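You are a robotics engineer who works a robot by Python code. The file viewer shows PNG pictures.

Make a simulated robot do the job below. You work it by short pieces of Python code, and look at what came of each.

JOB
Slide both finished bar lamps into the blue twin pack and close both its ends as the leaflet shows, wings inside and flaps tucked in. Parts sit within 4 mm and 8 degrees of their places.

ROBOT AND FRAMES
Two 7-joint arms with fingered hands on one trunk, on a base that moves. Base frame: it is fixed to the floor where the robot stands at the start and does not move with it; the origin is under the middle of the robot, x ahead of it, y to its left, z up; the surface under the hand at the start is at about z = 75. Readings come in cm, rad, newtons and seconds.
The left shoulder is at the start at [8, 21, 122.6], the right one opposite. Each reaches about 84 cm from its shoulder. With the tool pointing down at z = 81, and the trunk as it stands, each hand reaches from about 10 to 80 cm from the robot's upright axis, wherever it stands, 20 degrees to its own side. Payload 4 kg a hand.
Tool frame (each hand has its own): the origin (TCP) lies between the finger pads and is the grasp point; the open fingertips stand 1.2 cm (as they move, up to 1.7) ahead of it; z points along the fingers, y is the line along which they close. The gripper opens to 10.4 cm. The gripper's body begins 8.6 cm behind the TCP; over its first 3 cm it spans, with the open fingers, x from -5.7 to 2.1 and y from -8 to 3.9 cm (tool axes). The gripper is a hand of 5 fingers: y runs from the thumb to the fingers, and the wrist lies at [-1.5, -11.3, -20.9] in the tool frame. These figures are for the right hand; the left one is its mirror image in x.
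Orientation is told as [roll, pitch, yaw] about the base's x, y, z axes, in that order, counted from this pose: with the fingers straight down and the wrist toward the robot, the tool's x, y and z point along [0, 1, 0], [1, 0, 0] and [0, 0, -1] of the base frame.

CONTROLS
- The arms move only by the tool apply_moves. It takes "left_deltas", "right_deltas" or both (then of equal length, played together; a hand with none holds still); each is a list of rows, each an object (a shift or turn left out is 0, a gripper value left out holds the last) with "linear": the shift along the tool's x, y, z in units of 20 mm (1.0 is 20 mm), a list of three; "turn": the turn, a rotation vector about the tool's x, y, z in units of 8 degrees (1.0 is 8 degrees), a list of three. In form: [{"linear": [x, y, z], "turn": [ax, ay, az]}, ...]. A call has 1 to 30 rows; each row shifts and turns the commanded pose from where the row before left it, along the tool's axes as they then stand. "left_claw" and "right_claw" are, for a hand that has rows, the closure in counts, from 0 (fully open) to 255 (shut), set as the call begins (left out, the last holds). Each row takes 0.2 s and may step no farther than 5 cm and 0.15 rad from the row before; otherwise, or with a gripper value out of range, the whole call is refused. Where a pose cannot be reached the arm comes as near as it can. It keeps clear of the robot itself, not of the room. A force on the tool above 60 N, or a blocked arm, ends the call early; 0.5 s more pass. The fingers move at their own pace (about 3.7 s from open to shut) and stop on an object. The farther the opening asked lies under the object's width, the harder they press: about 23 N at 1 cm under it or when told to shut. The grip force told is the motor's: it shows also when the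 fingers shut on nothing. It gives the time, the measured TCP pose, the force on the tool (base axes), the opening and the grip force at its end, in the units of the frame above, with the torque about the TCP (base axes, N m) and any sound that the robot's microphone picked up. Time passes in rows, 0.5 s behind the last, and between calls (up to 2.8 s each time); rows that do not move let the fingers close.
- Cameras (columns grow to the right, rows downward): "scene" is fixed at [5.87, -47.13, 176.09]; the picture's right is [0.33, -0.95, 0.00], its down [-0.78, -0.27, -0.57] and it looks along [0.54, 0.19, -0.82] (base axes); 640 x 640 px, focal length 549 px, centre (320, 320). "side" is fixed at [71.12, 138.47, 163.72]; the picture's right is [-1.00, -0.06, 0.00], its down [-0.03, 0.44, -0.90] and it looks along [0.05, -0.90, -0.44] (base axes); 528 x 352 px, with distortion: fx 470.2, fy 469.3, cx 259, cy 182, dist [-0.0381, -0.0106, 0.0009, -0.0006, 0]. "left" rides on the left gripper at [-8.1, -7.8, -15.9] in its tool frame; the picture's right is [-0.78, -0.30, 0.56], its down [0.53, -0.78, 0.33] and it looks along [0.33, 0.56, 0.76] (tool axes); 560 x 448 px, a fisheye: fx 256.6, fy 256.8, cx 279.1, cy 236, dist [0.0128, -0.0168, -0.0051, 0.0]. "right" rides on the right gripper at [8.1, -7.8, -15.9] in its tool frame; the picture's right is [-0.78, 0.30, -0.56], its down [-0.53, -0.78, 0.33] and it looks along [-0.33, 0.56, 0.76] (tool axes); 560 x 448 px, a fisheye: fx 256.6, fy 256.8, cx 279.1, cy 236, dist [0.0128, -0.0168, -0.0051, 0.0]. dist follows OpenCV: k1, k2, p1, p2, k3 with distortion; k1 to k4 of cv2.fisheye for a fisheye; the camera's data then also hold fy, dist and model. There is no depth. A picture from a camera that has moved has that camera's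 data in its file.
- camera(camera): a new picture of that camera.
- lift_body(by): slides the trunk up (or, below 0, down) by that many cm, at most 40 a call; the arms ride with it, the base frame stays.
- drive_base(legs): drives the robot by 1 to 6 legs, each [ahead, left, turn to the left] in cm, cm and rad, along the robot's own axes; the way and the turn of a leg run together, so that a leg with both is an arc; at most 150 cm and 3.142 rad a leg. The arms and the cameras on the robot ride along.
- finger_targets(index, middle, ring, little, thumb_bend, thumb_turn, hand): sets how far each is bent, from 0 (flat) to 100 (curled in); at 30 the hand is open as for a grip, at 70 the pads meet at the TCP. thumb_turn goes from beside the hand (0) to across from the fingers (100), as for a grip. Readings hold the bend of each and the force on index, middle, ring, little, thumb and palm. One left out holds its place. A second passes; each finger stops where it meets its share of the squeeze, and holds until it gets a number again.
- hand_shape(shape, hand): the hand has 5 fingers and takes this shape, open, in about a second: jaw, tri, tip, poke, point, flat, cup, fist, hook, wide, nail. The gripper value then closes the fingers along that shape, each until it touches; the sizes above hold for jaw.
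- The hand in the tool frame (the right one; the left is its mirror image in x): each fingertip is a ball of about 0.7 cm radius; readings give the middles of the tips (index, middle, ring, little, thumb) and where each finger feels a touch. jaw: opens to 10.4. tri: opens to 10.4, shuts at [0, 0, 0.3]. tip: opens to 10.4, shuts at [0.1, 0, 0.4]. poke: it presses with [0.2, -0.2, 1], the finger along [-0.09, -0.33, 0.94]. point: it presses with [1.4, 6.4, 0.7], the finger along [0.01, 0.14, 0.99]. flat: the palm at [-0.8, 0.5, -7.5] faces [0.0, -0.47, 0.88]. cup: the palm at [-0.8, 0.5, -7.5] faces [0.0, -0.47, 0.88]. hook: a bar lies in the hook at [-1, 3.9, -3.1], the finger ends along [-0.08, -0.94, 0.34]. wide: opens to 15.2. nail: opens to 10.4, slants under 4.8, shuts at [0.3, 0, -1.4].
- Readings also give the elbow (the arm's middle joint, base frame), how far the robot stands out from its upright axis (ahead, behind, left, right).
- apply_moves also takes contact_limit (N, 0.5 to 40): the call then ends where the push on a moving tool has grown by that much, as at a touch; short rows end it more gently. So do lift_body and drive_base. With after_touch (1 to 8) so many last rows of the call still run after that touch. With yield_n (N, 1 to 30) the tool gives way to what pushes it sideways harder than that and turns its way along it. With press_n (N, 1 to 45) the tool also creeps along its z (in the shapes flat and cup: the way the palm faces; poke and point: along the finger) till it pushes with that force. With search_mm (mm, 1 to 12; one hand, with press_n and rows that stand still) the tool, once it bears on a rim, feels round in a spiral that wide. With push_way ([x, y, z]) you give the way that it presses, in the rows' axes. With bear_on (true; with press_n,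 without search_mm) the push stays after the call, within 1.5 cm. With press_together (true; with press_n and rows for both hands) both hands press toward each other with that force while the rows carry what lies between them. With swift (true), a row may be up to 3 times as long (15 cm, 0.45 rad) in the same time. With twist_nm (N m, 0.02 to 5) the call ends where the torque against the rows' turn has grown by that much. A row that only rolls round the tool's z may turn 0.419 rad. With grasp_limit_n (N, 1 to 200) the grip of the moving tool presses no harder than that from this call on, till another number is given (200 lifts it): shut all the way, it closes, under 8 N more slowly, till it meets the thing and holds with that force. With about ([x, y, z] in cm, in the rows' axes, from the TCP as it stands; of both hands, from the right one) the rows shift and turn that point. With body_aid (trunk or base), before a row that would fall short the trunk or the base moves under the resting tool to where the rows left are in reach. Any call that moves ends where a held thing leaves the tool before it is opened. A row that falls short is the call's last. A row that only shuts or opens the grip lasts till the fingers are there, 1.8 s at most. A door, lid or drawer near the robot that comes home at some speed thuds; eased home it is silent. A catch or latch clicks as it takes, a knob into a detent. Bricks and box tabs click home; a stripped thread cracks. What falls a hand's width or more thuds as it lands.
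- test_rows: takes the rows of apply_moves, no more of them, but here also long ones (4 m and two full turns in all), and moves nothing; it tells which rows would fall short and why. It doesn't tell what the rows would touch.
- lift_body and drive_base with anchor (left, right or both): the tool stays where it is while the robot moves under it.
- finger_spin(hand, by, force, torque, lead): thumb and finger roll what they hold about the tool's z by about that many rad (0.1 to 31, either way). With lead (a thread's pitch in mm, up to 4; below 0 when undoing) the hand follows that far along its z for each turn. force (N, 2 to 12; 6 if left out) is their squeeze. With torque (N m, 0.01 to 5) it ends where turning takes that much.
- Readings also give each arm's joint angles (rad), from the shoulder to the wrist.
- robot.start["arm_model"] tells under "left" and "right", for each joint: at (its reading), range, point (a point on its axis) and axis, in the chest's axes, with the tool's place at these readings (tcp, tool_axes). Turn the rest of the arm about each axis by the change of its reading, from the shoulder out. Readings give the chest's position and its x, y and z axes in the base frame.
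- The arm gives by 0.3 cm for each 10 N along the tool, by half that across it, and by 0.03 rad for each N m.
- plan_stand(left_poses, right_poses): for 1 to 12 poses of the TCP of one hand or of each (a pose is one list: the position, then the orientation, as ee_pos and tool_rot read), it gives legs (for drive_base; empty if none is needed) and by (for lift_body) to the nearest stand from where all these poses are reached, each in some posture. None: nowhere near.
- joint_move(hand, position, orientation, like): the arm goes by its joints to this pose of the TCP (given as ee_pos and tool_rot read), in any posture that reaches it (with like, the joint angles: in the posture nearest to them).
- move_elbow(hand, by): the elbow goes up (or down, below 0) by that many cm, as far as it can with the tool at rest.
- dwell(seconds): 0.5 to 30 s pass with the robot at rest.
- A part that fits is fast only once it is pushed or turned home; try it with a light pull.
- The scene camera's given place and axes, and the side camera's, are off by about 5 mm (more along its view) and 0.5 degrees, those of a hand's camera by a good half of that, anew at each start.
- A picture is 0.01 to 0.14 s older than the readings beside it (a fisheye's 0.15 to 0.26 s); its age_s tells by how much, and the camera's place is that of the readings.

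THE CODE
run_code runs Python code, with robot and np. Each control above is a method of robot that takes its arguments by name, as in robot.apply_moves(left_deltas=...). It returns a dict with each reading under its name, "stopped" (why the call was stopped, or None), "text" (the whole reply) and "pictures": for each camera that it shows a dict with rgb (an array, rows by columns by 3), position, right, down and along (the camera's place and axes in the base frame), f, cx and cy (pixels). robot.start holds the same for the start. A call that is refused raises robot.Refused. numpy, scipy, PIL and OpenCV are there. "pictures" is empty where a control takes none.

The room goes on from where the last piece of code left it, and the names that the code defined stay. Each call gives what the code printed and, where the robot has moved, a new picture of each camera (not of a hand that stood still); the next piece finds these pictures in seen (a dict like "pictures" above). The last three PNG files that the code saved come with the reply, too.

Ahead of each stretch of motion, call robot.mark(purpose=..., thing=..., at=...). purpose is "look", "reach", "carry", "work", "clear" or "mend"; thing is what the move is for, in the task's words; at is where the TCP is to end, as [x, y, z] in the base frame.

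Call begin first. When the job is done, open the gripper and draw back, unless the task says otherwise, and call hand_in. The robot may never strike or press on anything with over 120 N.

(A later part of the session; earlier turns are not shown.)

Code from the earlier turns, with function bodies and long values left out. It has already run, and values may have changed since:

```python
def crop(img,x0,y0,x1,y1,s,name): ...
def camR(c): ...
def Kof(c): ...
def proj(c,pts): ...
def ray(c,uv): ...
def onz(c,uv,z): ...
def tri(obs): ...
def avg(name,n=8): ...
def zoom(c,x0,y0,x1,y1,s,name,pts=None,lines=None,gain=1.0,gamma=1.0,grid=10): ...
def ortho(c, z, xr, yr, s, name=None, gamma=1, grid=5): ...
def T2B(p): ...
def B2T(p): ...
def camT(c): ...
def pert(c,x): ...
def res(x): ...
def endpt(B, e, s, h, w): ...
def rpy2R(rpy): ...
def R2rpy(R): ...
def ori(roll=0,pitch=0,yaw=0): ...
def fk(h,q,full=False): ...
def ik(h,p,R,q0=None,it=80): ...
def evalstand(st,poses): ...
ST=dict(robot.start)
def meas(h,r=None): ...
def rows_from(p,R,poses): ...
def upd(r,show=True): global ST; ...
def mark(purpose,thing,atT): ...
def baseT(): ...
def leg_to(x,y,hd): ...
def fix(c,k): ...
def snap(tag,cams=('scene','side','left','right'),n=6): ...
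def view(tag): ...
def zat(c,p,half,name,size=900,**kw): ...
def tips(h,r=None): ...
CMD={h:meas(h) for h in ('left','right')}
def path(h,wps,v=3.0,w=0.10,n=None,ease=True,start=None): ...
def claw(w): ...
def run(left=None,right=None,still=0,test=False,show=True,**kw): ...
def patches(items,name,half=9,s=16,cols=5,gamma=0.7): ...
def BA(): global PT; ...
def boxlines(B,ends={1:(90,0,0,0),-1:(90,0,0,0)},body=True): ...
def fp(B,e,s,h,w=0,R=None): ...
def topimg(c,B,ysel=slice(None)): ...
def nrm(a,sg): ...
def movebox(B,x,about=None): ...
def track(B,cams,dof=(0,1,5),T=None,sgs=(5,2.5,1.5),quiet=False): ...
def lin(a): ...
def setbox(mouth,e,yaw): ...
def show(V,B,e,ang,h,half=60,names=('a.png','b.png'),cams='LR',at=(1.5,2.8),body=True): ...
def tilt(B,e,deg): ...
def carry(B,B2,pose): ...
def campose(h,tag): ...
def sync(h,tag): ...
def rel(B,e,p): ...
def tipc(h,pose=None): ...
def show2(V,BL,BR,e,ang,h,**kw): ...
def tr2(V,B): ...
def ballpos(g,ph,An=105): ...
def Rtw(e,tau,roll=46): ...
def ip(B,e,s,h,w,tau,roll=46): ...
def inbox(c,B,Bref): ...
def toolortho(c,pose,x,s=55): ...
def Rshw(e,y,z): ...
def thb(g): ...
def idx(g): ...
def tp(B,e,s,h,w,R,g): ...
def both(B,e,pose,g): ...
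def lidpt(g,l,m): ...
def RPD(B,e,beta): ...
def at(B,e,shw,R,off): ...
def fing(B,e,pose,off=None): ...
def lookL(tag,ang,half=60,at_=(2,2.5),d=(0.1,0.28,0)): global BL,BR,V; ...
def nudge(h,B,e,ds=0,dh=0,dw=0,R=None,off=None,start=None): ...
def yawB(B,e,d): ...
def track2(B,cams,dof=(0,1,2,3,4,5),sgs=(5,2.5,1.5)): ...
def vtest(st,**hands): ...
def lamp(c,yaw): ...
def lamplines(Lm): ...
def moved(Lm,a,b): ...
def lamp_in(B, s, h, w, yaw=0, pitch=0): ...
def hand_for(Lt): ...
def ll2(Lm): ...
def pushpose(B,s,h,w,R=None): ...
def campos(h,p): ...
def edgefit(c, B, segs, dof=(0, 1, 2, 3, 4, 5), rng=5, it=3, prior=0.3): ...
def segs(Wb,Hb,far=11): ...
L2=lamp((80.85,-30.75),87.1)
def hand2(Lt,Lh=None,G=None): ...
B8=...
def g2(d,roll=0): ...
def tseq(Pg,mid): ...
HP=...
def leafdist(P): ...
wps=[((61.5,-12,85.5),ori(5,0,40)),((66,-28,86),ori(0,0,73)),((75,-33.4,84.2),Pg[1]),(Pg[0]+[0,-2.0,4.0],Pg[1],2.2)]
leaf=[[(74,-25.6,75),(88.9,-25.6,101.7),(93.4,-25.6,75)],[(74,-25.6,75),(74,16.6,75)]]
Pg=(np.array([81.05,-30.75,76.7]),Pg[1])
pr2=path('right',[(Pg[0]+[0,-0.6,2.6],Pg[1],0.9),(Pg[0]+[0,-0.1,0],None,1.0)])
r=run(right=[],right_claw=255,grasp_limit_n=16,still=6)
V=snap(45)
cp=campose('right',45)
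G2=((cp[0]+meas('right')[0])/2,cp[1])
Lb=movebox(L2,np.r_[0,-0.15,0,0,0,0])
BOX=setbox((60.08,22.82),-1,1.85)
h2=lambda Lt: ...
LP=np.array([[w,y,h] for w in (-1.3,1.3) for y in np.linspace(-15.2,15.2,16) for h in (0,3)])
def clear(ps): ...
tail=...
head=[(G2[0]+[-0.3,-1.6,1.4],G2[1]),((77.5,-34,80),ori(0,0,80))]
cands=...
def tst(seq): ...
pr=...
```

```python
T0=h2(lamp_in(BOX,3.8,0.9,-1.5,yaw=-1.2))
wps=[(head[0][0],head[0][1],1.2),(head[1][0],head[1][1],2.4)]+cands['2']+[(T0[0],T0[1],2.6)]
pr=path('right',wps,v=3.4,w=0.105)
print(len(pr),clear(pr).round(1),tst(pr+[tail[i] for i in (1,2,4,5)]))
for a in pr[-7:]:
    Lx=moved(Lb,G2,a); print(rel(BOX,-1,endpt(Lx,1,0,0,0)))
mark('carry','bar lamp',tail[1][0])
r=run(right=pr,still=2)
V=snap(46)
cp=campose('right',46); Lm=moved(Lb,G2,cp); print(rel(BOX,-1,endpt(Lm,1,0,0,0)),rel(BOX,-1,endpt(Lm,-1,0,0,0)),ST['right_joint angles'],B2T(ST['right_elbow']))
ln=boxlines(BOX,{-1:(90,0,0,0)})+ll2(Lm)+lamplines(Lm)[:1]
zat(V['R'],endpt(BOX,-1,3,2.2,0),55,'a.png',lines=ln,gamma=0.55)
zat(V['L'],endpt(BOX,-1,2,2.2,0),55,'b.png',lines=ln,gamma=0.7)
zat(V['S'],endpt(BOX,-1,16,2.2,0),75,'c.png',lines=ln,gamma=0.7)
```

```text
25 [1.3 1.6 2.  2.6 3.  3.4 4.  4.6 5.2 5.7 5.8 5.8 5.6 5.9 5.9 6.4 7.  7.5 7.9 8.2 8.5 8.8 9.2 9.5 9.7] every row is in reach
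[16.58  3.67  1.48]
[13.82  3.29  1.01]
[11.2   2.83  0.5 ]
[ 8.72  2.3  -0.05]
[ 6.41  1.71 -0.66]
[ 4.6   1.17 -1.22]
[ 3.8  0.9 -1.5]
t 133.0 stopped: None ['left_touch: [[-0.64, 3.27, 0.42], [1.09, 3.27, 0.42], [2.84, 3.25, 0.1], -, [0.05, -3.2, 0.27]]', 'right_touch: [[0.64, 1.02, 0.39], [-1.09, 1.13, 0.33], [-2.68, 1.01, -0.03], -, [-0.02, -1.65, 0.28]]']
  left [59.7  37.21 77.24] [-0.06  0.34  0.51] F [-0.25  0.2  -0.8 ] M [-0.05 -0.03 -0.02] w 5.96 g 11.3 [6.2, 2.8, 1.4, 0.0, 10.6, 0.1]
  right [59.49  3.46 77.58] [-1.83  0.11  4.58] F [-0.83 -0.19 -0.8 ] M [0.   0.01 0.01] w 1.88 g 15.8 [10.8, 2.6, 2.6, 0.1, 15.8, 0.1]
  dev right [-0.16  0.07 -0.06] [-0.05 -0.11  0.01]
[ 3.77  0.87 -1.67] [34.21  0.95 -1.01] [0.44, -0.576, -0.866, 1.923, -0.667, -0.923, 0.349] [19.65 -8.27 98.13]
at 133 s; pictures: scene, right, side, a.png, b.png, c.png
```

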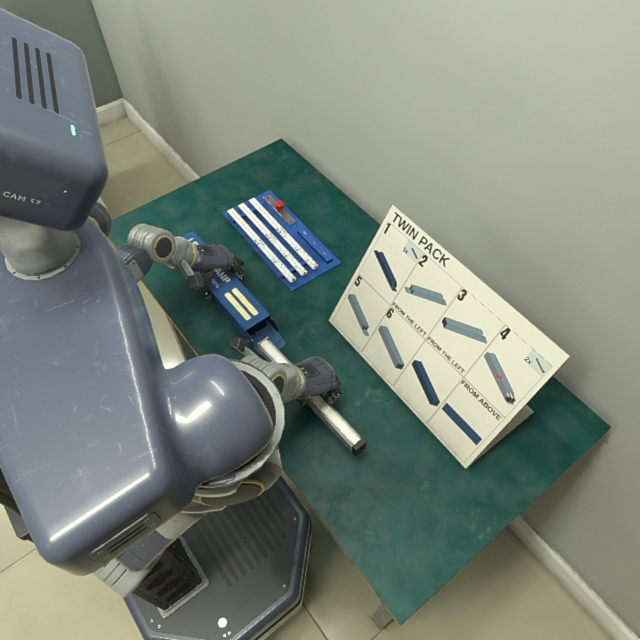

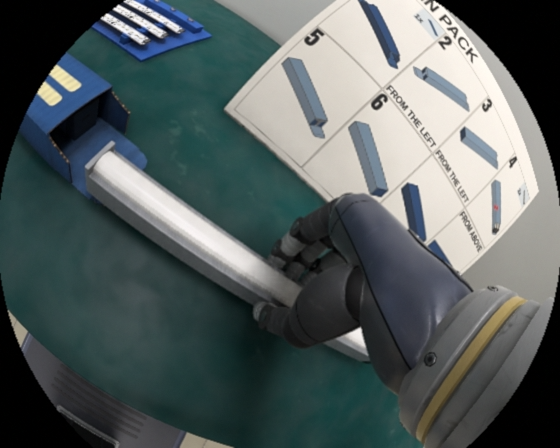

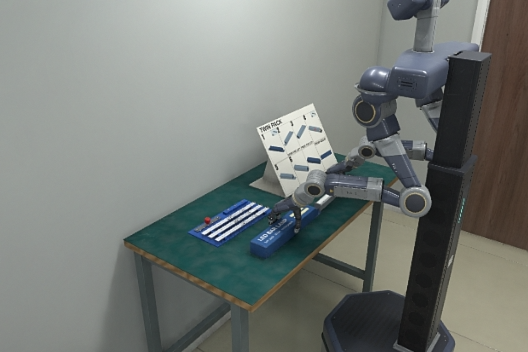

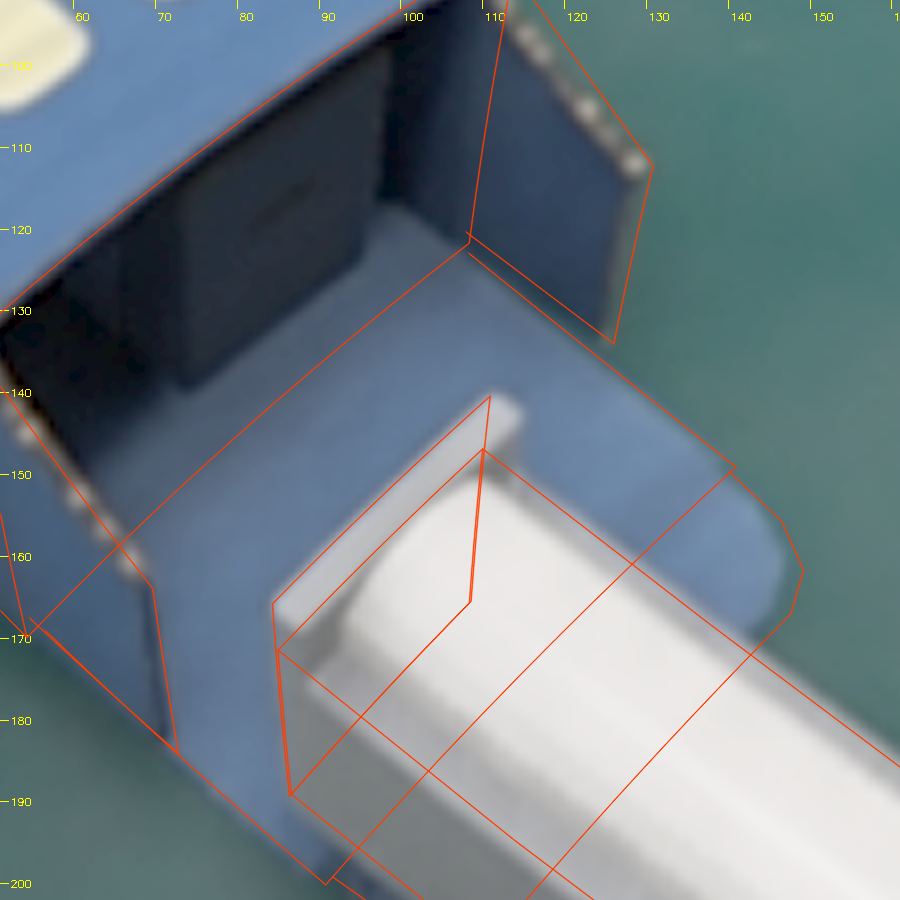

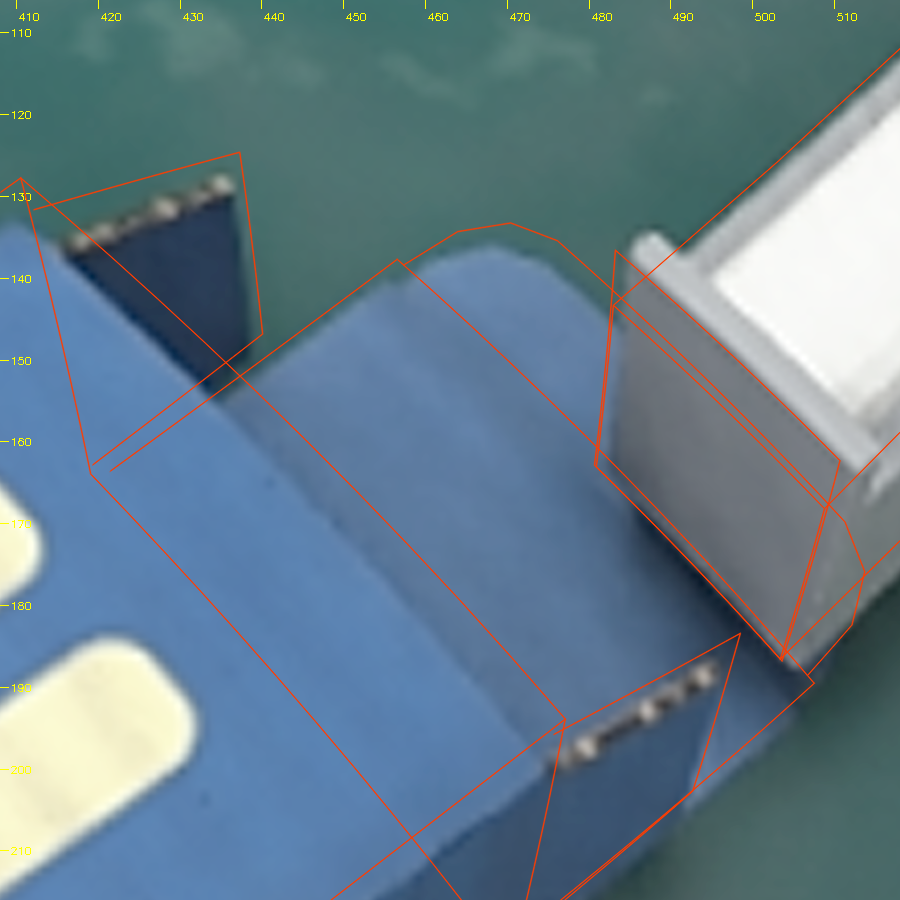

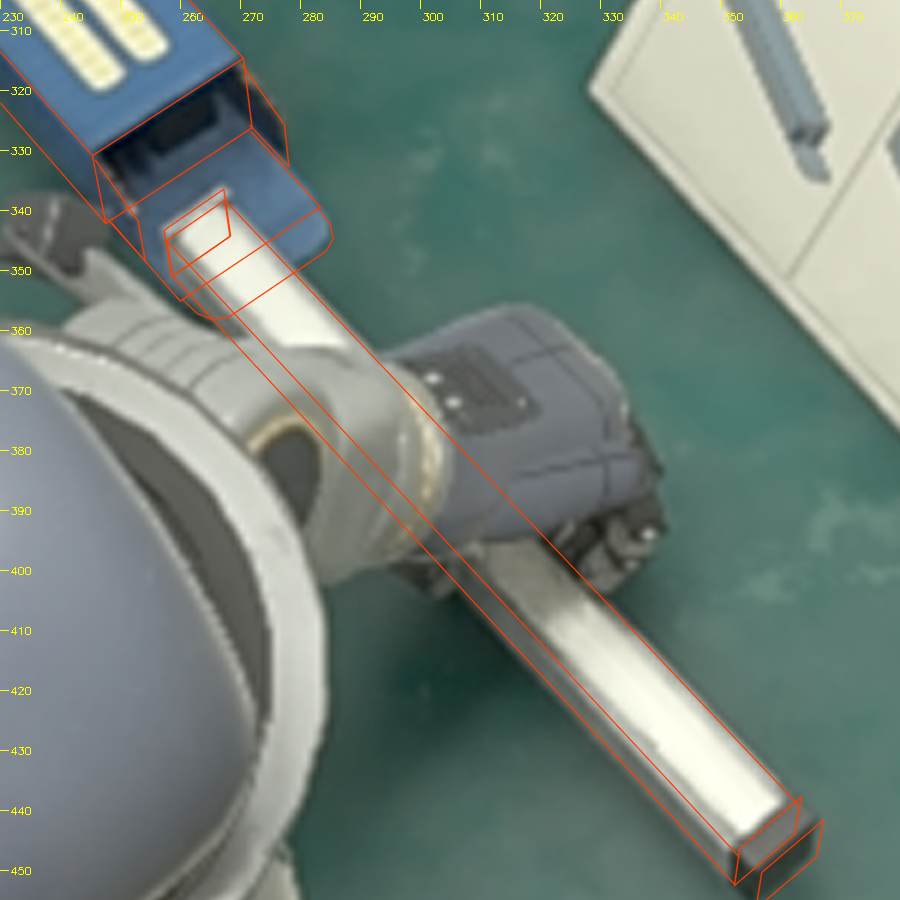

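```python
BR=edgefit(V['R'],BOX,segs(3.25,4.45,far=8),prior=0.1,dof=(0,1,5))
BL=edgefit(V['L'],movebox(BOX,np.r_[-0.15,0.3,0,0,0,0]),segs(3.25,4.45),prior=0.1,dof=(0,1,5),rng=5)
BR6=edgefit(V['R'],BR,segs(3.25,4.45,far=8),prior=3)
BL6=edgefit(V['L'],BL,segs(3.25,4.45),prior=3)
for a,b in ((BR,BL),(BR6,BL6)):
    cR=inbox(V['R'],a,BOX); cL=inbox(V['L'],b,BOX)
    for uR,uL in (((111.5,139.7),(484.5,136.3)),((84.0,165.8),(512.5,164.0))):
        p,e=tri([(cR,uR),(cL,uL)]); print('nose top',rel(BOX,-1,p),e)
    for uv in ((73.8,140.0),(95.5,123.8)): print('cap1',rel(BOX,-1,onz(cR,uv,75.17)))
    for uR,uL in (((67.5,162.5),(495.3,188)),((129.5,113),(436.3,128))):
        p,e=tri([(cR,uR),(cL,uL)]); print('wing tip',rel(BOX,-1,p),e)
zat(V['R'],endpt(BOX,-1,0,2.2,0),70,'a.png',lines=boxlines({**BR6,'W':6.5,'H':4.45},{-1:(90,0,0,0)}),gamma=0.55)
zat(V['L'],endpt(BOX,-1,0,2.2,0),70,'b.png',lines=boxlines({**BL6,'W':6.5,'H':4.45},{-1:(90,0,0,0)}),gamma=0.7)
```

```text
med 0.78 Rmouth [59.97 22.84 79.5 ] rot [0.   0.   1.89]
med 0.43 Rmouth [59.85 23.15 79.5 ] rot [0.   0.   1.42]
med 0.21 Rmouth [60.15 23.17 79.08] rot [-0.12 -0.85  1.3 ]
med 0.19 Rmouth [60.   23.   79.16] rot [-0.   -1.72  1.43]
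nose top [ 3.92  4.32 -0.38] [0.02, 0.02]
nose top [ 3.95  4.27 -3.  ] [0.0, 0.0]
cap1 [-0.75  0.15 -0.2 ]
cap1 [-0.59  0.15  2.3 ]
wing tip [ 2.26  3.18 -3.11] [0.03, 0.03]
wing tip [2.4  3.08 3.2 ] [0.02, 0.02]
nose top [ 4.03  4.3  -0.3 ] [0.01, 0.01]
nose top [ 4.1   4.29 -2.99] [0.02, 0.02]
cap1 [-0.7   0.15 -0.26]
cap1 [-0.54  0.15  2.28]
wing tip [ 2.36  3.17 -3.15] [0.01, 0.01]
wing tip [2.45 2.99 3.31] [0.03, 0.03]
at 133 s; pictures: a.png, b.png
```

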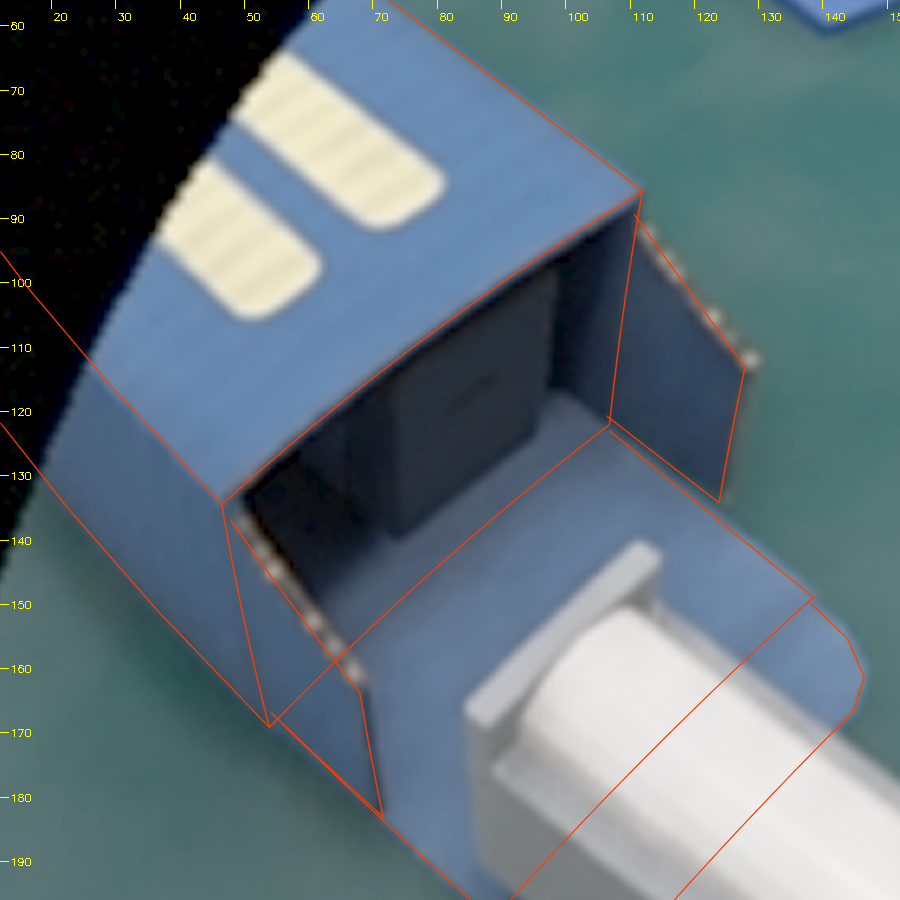

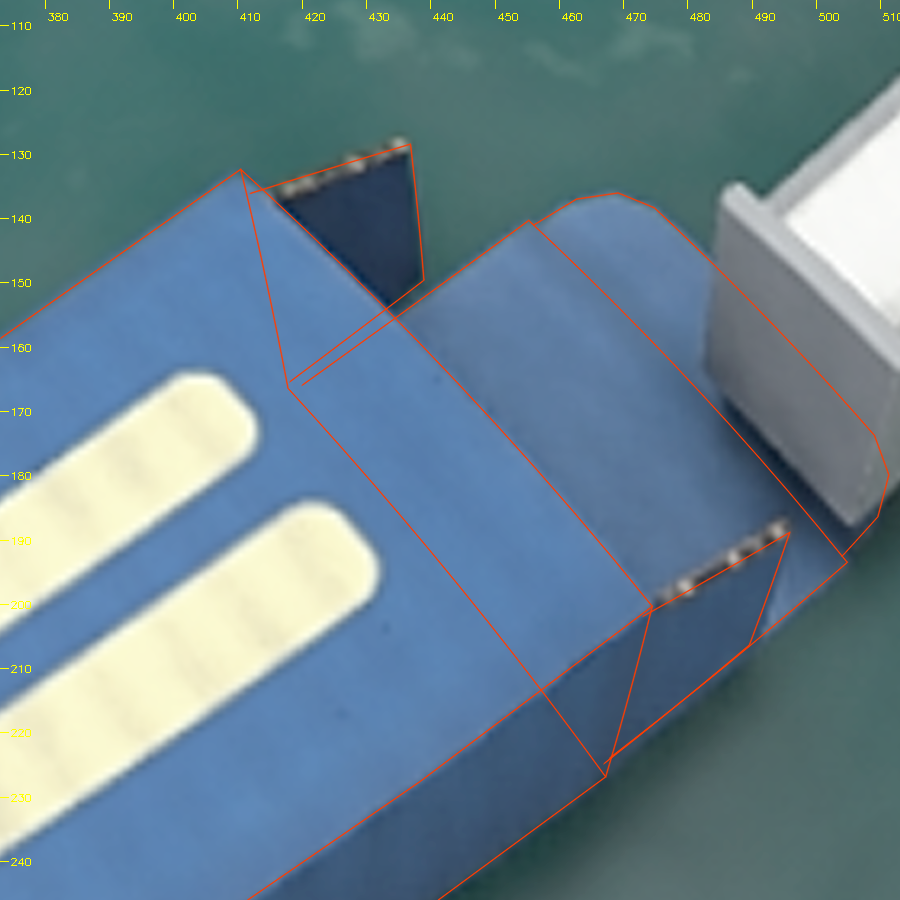

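```python
G2=cp; CMD['right']=cp
BOX=setbox((60.05,22.85),-1,1.6)
Lb=lamp_in(BOX,4.0,1.18,-1.67,yaw=-1.5,pitch=0.5)
print(rel(BOX,-1,endpt(Lb,-1,0,0,0)),rel(BOX,-1,endpt(Lm,-1,0,0,0)))
h2=lambda Lt: carry(Lb,Lt,G2)
A=h2(lamp_in(BOX,2.8,0.75,-1.35,yaw=-1.5,pitch=0.3)); B_=h2(lamp_in(BOX,1.8,0.62,-1.38,yaw=-1.5,pitch=0.2)); C=h2(lamp_in(BOX,0.55,0.6,-1.55,yaw=-1.5,pitch=0.2))
pr=path('right',[A,B_,C],v=0.65)
r=run(right=pr,still=1)
V=snap(47)
cp=campose('right',47); Lm=moved(Lb,G2,cp); print(rel(BOX,-1,endpt(Lm,1,0,0,0)))
BR=edgefit(V['R'],BR,segs(3.25,4.45,far=9),prior=0.1,dof=(0,1,5),rng=3)
BL=edgefit(V['L'],BL,segs(3.25,4.45),prior=0.1,dof=(0,1,5),rng=3)
BR6=edgefit(V['R'],BR,segs(3.25,4.45,far=9),prior=3,rng=3)
BL6=edgefit(V['L'],BL,segs(3.25,4.45),prior=3,rng=3)
cR=inbox(V['R'],BR6,BOX); cL=inbox(V['L'],BL6,BOX)
ln=boxlines({**BOX,'W':6.5,'H':4.45},{-1:(90,0,0,0)})+lamplines(Lm)[:1]
zat(cR,endpt(BOX,-1,0.5,2.8,-0.7),40,'a.png',lines=ln,gamma=0.55)
zat(cL,endpt(BOX,-1,0.5,3.2,-0.7),40,'b.png',lines=ln,gamma=0.7)
```

```text
[34.44  0.91 -0.87] [34.25  0.95 -0.83]
t 135.5 stopped: None ['left_touch: [[-0.67, 3.29, 0.34], [1.16, 3.18, 0.47], [2.84, 3.18, 0.04], -, [-0.06, -3.2, 0.34]]', 'right_touch: [[0.6, 1.13, 0.49], [-1.12, 1.12, 0.4], [-2.75, 1.13, -0.07], -, [0.01, -1.55, 0.27]]']
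  left [59.7  37.2  77.24] [-0.06  0.34  0.51] F [-0.39  0.22  0.3 ] M [-0.02  0.03  0.01] w 5.96 g 12.3 [6.3, 2.8, 1.4, 0.0, 10.7, 0.1]
  right [59.44  6.67 77.05] [-1.83  0.11  4.58] F [-0.69  0.14 -1.7 ] M [-0.03 -0.02 -0.02] w 1.88 g 16.3 [10.8, 2.6, 2.6, 0.1, 16.0, 0.0]
  dev right [-0.07 -0.2  -0.11] [ 0.4  -0.05 -0.03]
[ 0.78  0.59 -1.7 ]
med 0.39 Rmouth [60.02 22.92 79.5 ] rot [0.   0.   1.28]
med 0.59 Rmouth [59.92 23.11 79.5 ] rot [0.   0.   1.52]
med 0.13 Rmouth [60.05 22.98 79.4 ] rot [-0.17 -1.3   1.31]
med 0.17 Rmouth [60.06 22.97 79.16] rot [-0.01 -1.54  1.53]
at 136 s; pictures: scene, right, side, a.png, b.png
```

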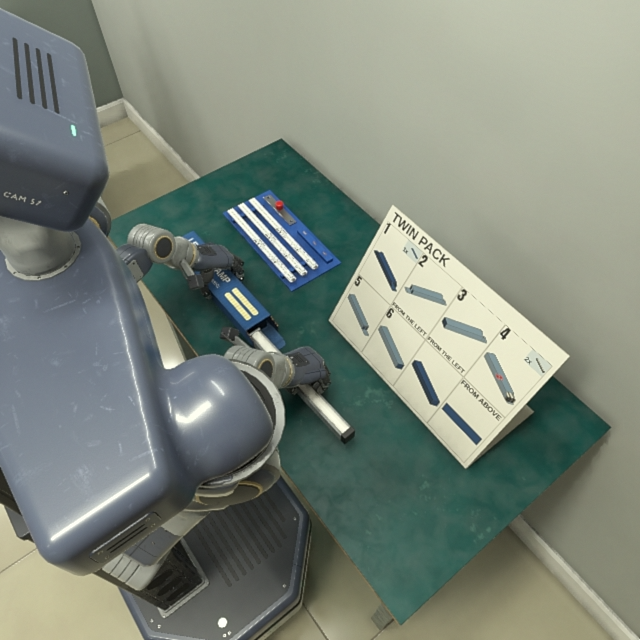

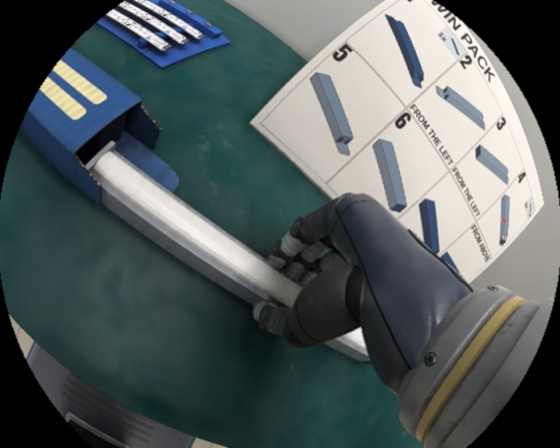

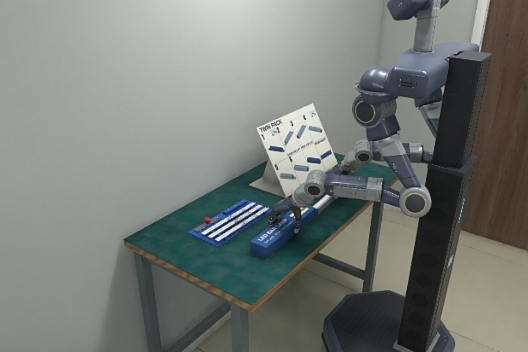

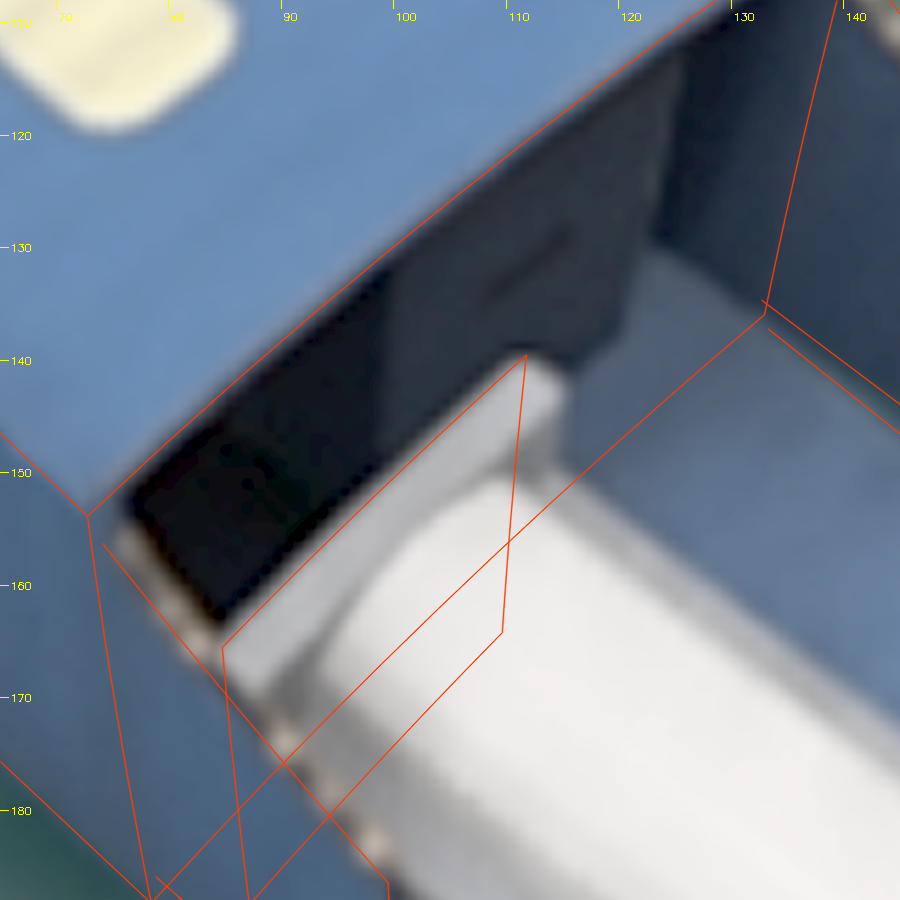

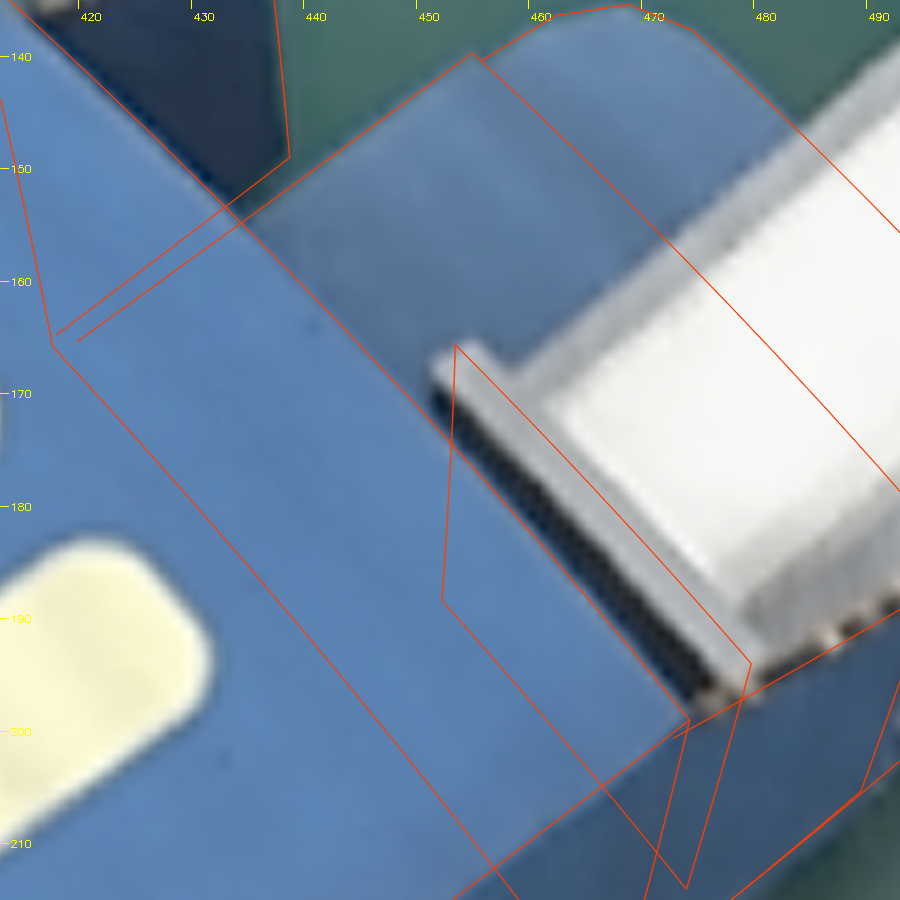

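```python
for uR,uL in (((111.5,139.5),(451.3,167.5)),((84.2,165.6),(477.8,197.0))):
    p,e=tri([(cR,uR),(cL,uL)]); print('nose top',rel(BOX,-1,p),e)
CMD['right']=cp
A=nudge('right',BOX,-1,ds=-0.85,dw=0.03,dh=0.05); B_=nudge('right',BOX,-1,ds=-1.15,dw=-0.25,dh=0.05); C=nudge('right',BOX,-1,ds=-2.15,dw=-0.27,dh=0.05)
pr=path('right',[(A[0],None,0.45),(B_[0],None,0.2),(C[0],None,0.4)],ease=False)
r=run(right=pr,still=1)
V=snap(48)
cp=campose('right',48); Lm=moved(Lb,G2,cp); print(rel(BOX,-1,endpt(Lm,1,0,0,0)))
def fitboth(V,far=9,fr=None):
    global BR,BL,BR6,BL6,cR,cL
    BR6=edgefit(V['R'],BR6,segs(3.25,4.45,far=far),prior=3,rng=4)
    BL6=edgefit(V['L'],BL6,segs(3.25,4.45),prior=3,rng=4)
    cR=inbox(V['R'],BR6,BOX); cL=inbox(V['L'],BL6,BOX)
fitboth(V)
L1=lamp_in(BOX,-0.65-30.45,0.15,1.05)
ln=boxlines({**BOX,'W':6.5,'H':4.45},{-1:(90,0,0,0)})+lamplines(Lm)[:1]+lamplines(L1)[1:2]
zat(cR,endpt(BOX,-1,0,2.5,0),45,'a.png',lines=ln,gamma=0.5)
zat(cL,endpt(BOX,-1,0.5,3.2,-0.7),45,'b.png',lines=ln,gamma=0.7)
zat(V['D'],endpt(BOX,1,0,2,0),25,'c.png',gamma=0.7,size=500)
```

```text
nose top [ 0.66  3.48 -0.3 ] [0.01, 0.01]
nose top [ 0.71  3.46 -2.97] [0.03, 0.03]
t 137.3 stopped: None ['left_touch: [[-0.62, 3.31, 0.42], [1.08, 3.14, 0.34], [2.65, 3.21, -0.03], -, [-0.05, -3.22, 0.25]]', 'right_touch: [[0.6, 1.11, 0.43], [-1.03, 1.11, 0.39], [-2.65, 0.99, -0.01], -, [-0.04, -1.57, 0.26]]']
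  left [59.7  37.21 77.23] [-0.23  0.29  0.4 ] F [ 0.47  0.55 -0.4 ] M [-0.01  0.04 -0.02] w 5.96 g 12.4 [5.9, 2.9, 1.5, 0.1, 10.5, 0.1]
  right [59.15  8.88 77.02] [-2.01  0.11  4.52] F [ 0.47  0.19 -1.2 ] M [ 0.01  0.02 -0.04] w 1.82 g 15.8 [11.1, 2.5, 2.6, 0.0, 16.1, 0.1]
  dev right [ 0.14  0.11 -0.05] [-0.26 -0.09  0.02]
[-1.32  0.69 -1.86]
med 0.18 Rmouth [60.02 22.98 79.51] rot [-0.24 -1.42  1.15]
med 0.15 Rmouth [59.96 22.97 79.15] rot [ 0.03 -1.62  1.23]
at 137 s; pictures: scene, right, side, a.png, b.png, c.png
```

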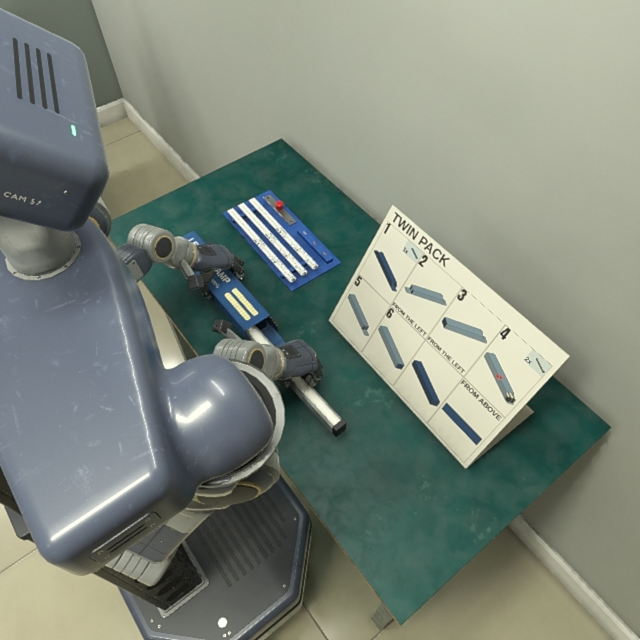

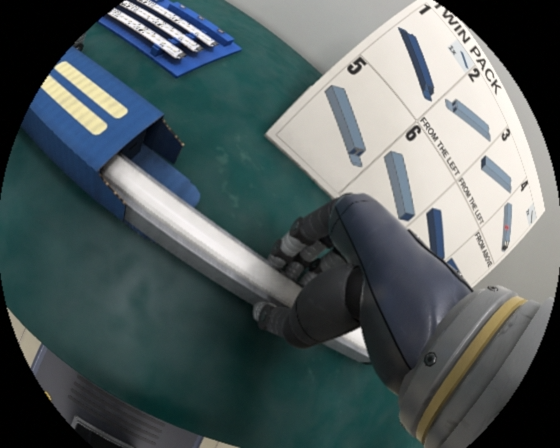

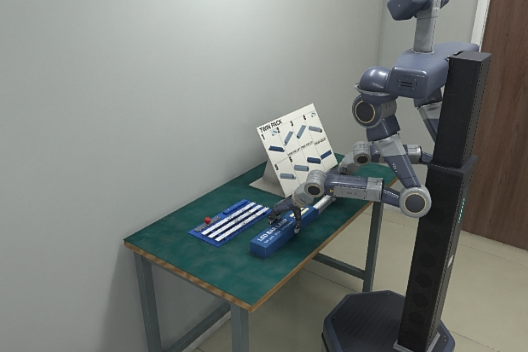

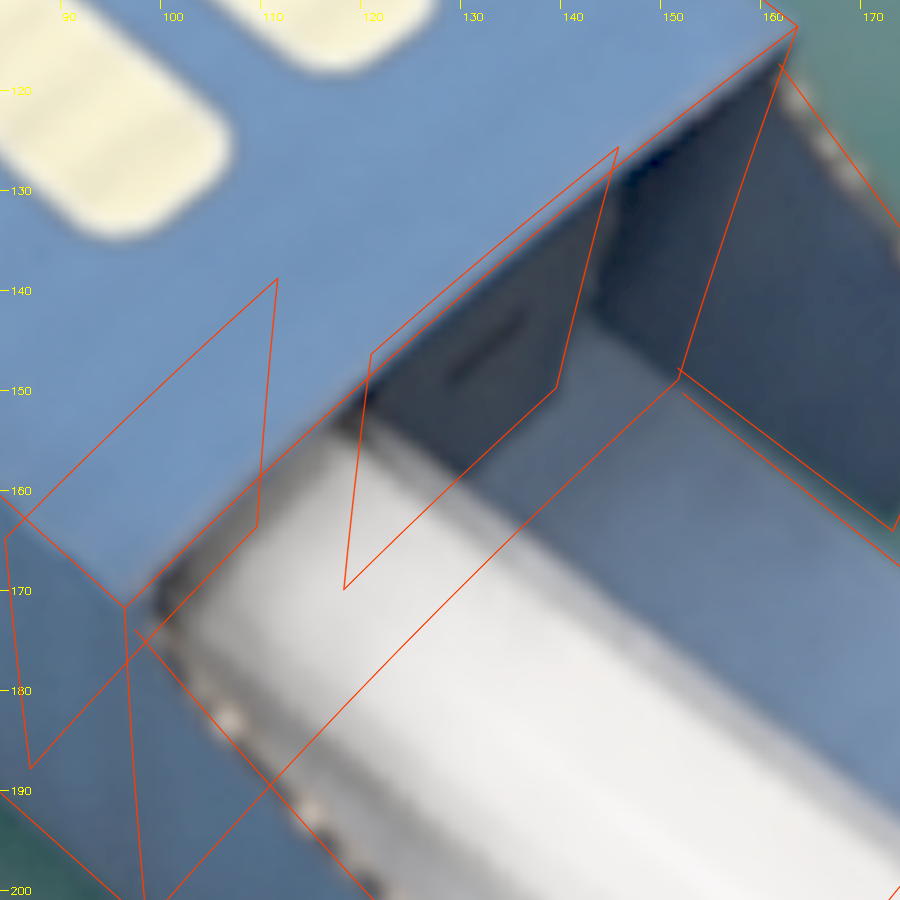

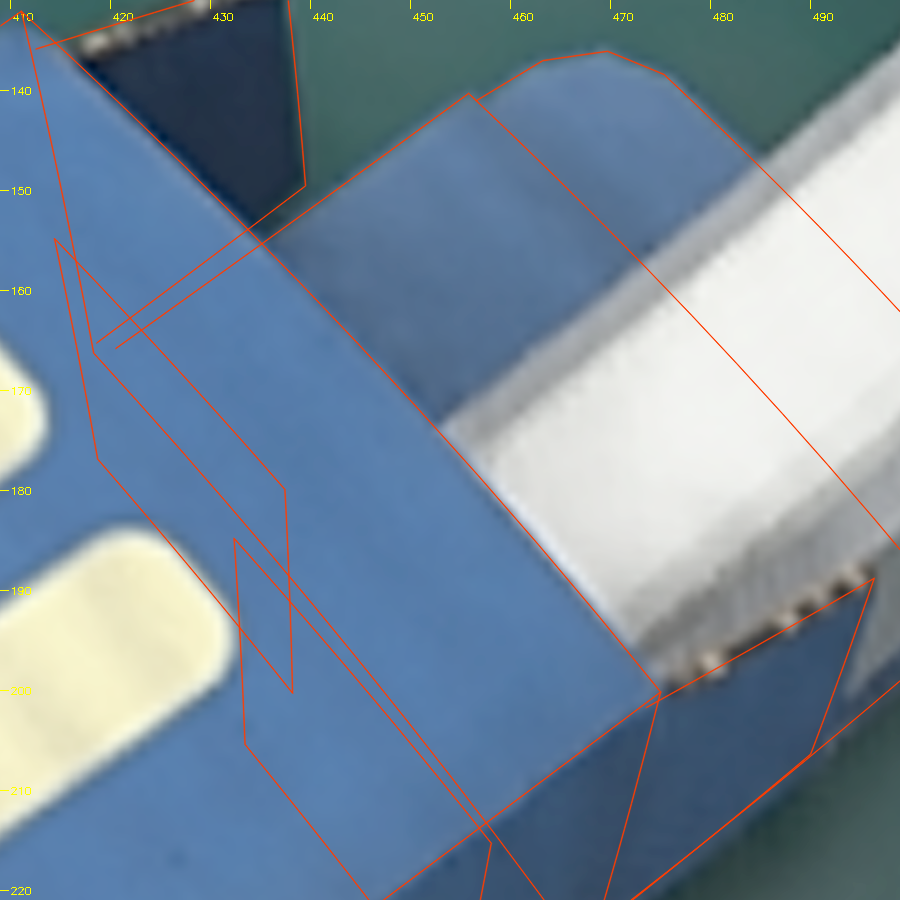

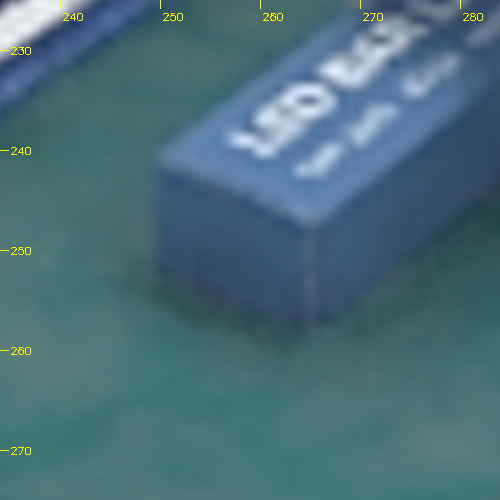

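```python
CMD['right']=cp
A=h2(lamp_in(BOX,-2.5,0.66,-1.72,yaw=-1.4,pitch=0.2)); B_=h2(lamp_in(BOX,-6.7,0.55,-1.62,yaw=-0.9,pitch=0.1)); C=h2(lamp_in(BOX,-6.9,0.42,-1.27,yaw=-0.9,pitch=0.1))
pr=path('right',[(A[0],A[1],0.8),(B_[0],B_[1],1.2),(C[0],C[1],0.2)])
print(tst(pr+tail[2:]))
r=run(right=pr,still=1)
V=snap(49)
cp=campose('right',49); Lm=moved(Lb,G2,cp); print(rel(BOX,-1,endpt(Lm,1,0,0,0)),rel(BOX,-1,endpt(Lm,-1,0,0,0)))
fitboth(V,10)
Lv={**Lm,**dict(zip(('c','R'),carry(BR6,BOX,(Lm['c'],Lm['R']))))}; print(rel(BOX,-1,endpt(Lv,1,0,0,0)),rel(BOX,-1,endpt(Lv,-1,0,0,0)))
L1=lamp_in(BOX,-0.65-30.45,0.15,1.4)
ln=boxlines({**BOX,'W':6.5,'H':4.45},{-1:(90,0,0,0)})+ll2(Lv)+lamplines(L1)[1:2]
zat(cR,endpt(BOX,-1,1,2.5,0),55,'a.png',lines=ln,gamma=0.5)
zat(cL,endpt(BOX,-1,1.5,3.2,-0.7),55,'b.png',lines=ln,gamma=0.7)
```

```text
every row is in reach
t 139.4 stopped: None ['left_touch: [[-0.6, 3.29, 0.44], [1.03, 3.17, 0.43], [2.82, 3.21, 0.06], -, [-0.16, -3.24, 0.32]]', 'right_touch: [[0.59, 1.07, 0.37], [-1.01, 1.1, 0.44], [-2.67, 1.07, -0.03], -, [0.01, -1.64, 0.26]]']
  left [59.71 37.22 77.21] [-0.23  0.34  0.51] F [ 0.36 -0.    0.2 ] M [ 0.02 -0.01 -0.03] w 5.86 g 12.2 [6.7, 2.7, 1.5, 0.0, 10.8, 0.0]
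  right [59.41 14.55 77.03] [-2.35  0.    4.06] F [-0.58 -0.02 -1.8 ] M [0.07 0.01 0.  ] w 1.8 g 16.6 [10.5, 1.8, 2.3, 0.0, 14.8, 0.1]
  dev right [-0.01  0.22  0.03] [-0.01 -0.2   0.06]
[-6.97  0.29 -1.25] [23.48  0.2  -0.75]
med 0.05 Rmouth [60.43 22.78 79.34] rot [-0.24 -1.58  2.65]
med 0.16 Rmouth [60.34 22.95 79.15] rot [ 0.04 -1.77  2.65]
[-7.1   0.53 -1.61] [23.35  0.29 -1.67]
at 139 s; pictures: scene, right, side, a.png, b.png
```

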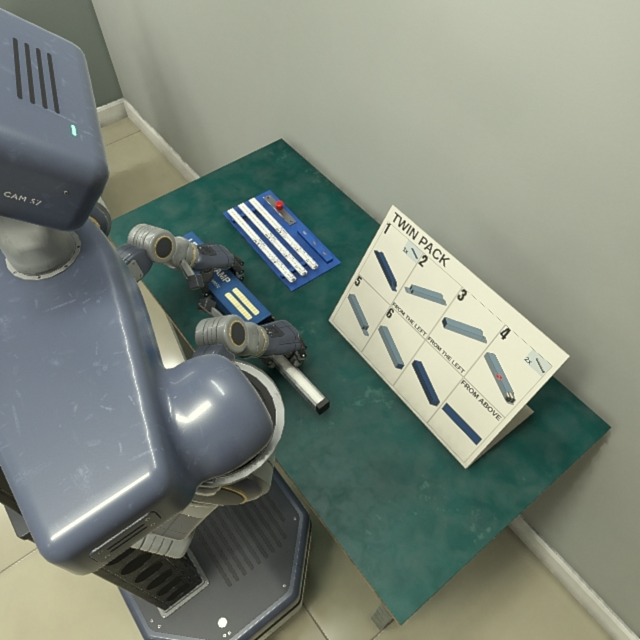

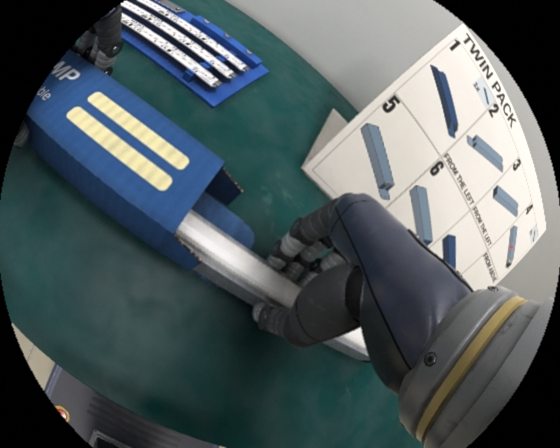

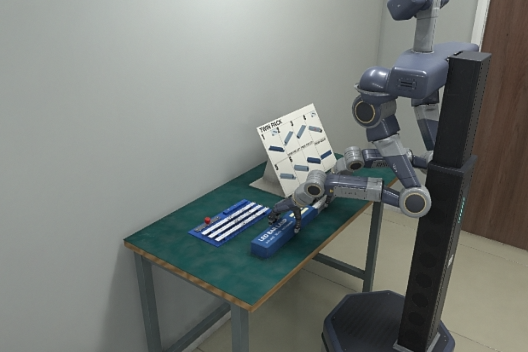

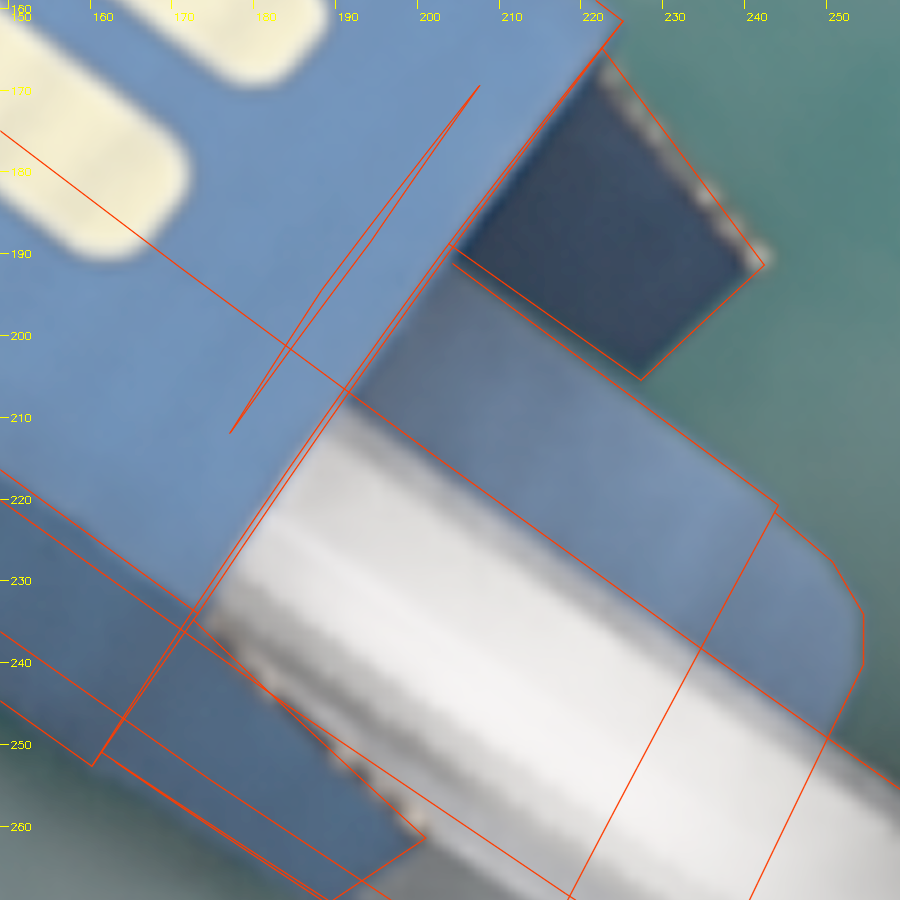

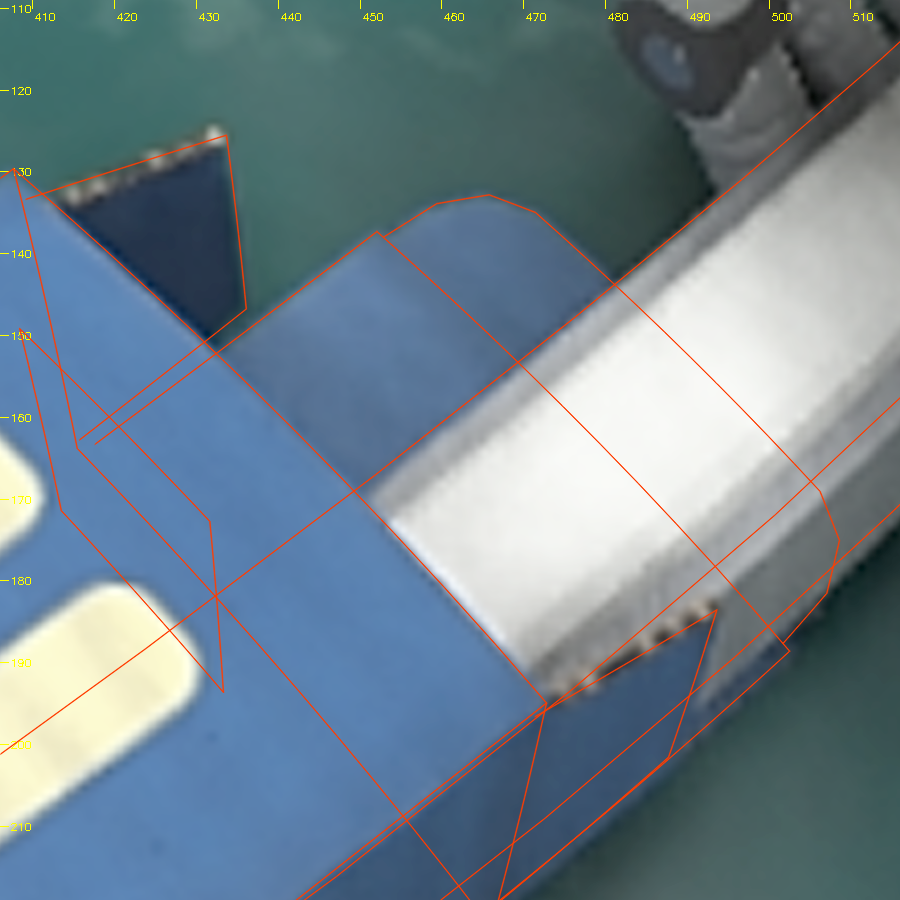

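```python
CMD['right']=cp
A=nudge('right',BOX,-1,dw=0.55,dh=-0.03)
r=run(right=path('right',[A],n=3),still=1)
V=snap(50)
cp=campose('right',50); Lm=moved(Lb,G2,cp)
fitboth(V,10)
Lv={**Lm,**dict(zip(('c','R'),carry(BR6,BOX,(Lm['c'],Lm['R']))))}; print(rel(BOX,-1,endpt(Lv,1,0,0,0)),rel(BOX,-1,endpt(Lv,-1,0,0,0)))
ln=boxlines({**BOX,'W':6.5,'H':4.45},{-1:(90,0,0,0)})+ll2(Lv)+lamplines(L1)[1:2]
zat(cR,endpt(BOX,-1,1,2.5,0),55,'a.png',lines=ln,gamma=0.5)
zat(cL,endpt(BOX,-1,1.5,3.2,-0.7),55,'b.png',lines=ln,gamma=0.7)
zat(V['S'],endpt(Lm,-1,-3,1.5,0),30,'c.png',lines=ll2(Lm),gamma=0.7,size=600)
```

```text
t 140.5 stopped: None ['left_touch: [[-0.7, 3.36, 0.38], [1.12, 3.18, 0.37], [2.84, 3.2, -0.02], -, [-0.19, -3.19, 0.25]]', 'right_touch: [[0.62, 1.01, 0.44], [-0.97, 1.09, 0.42], [-2.84, 1.02, -0.06], -, [0.02, -1.57, 0.31]]']
  left [59.71 37.23 77.21] [-0.34  0.34  0.57] F [ 0.28 -0.42  0.  ] M [-0.   -0.04  0.04] w 5.89 g 12.3 [6.3, 2.6, 1.7, 0.0, 10.3, 0.0]
  right [60.09 14.6  76.89] [-2.35  0.    4.12] F [-0.7  -0.58 -0.5 ] M [0.04 0.03 0.01] w 1.8 g 16.1 [10.6, 2.0, 2.2, 0.1, 15.1, 0.1]
  dev right [0.09 0.19 0.07] [-0.08 -0.08  0.07]
med 0.01 Rmouth [60.39 22.93 79.35] rot [-0.26 -1.7   2.68]
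med 0.18 Rmouth [60.4  22.97 79.15] rot [ 0.02 -1.81  2.83]
[-7.02  0.42 -1.05] [23.43  0.24 -1.17]
at 141 s; pictures: scene, right, side, a.png, b.png, c.png
```

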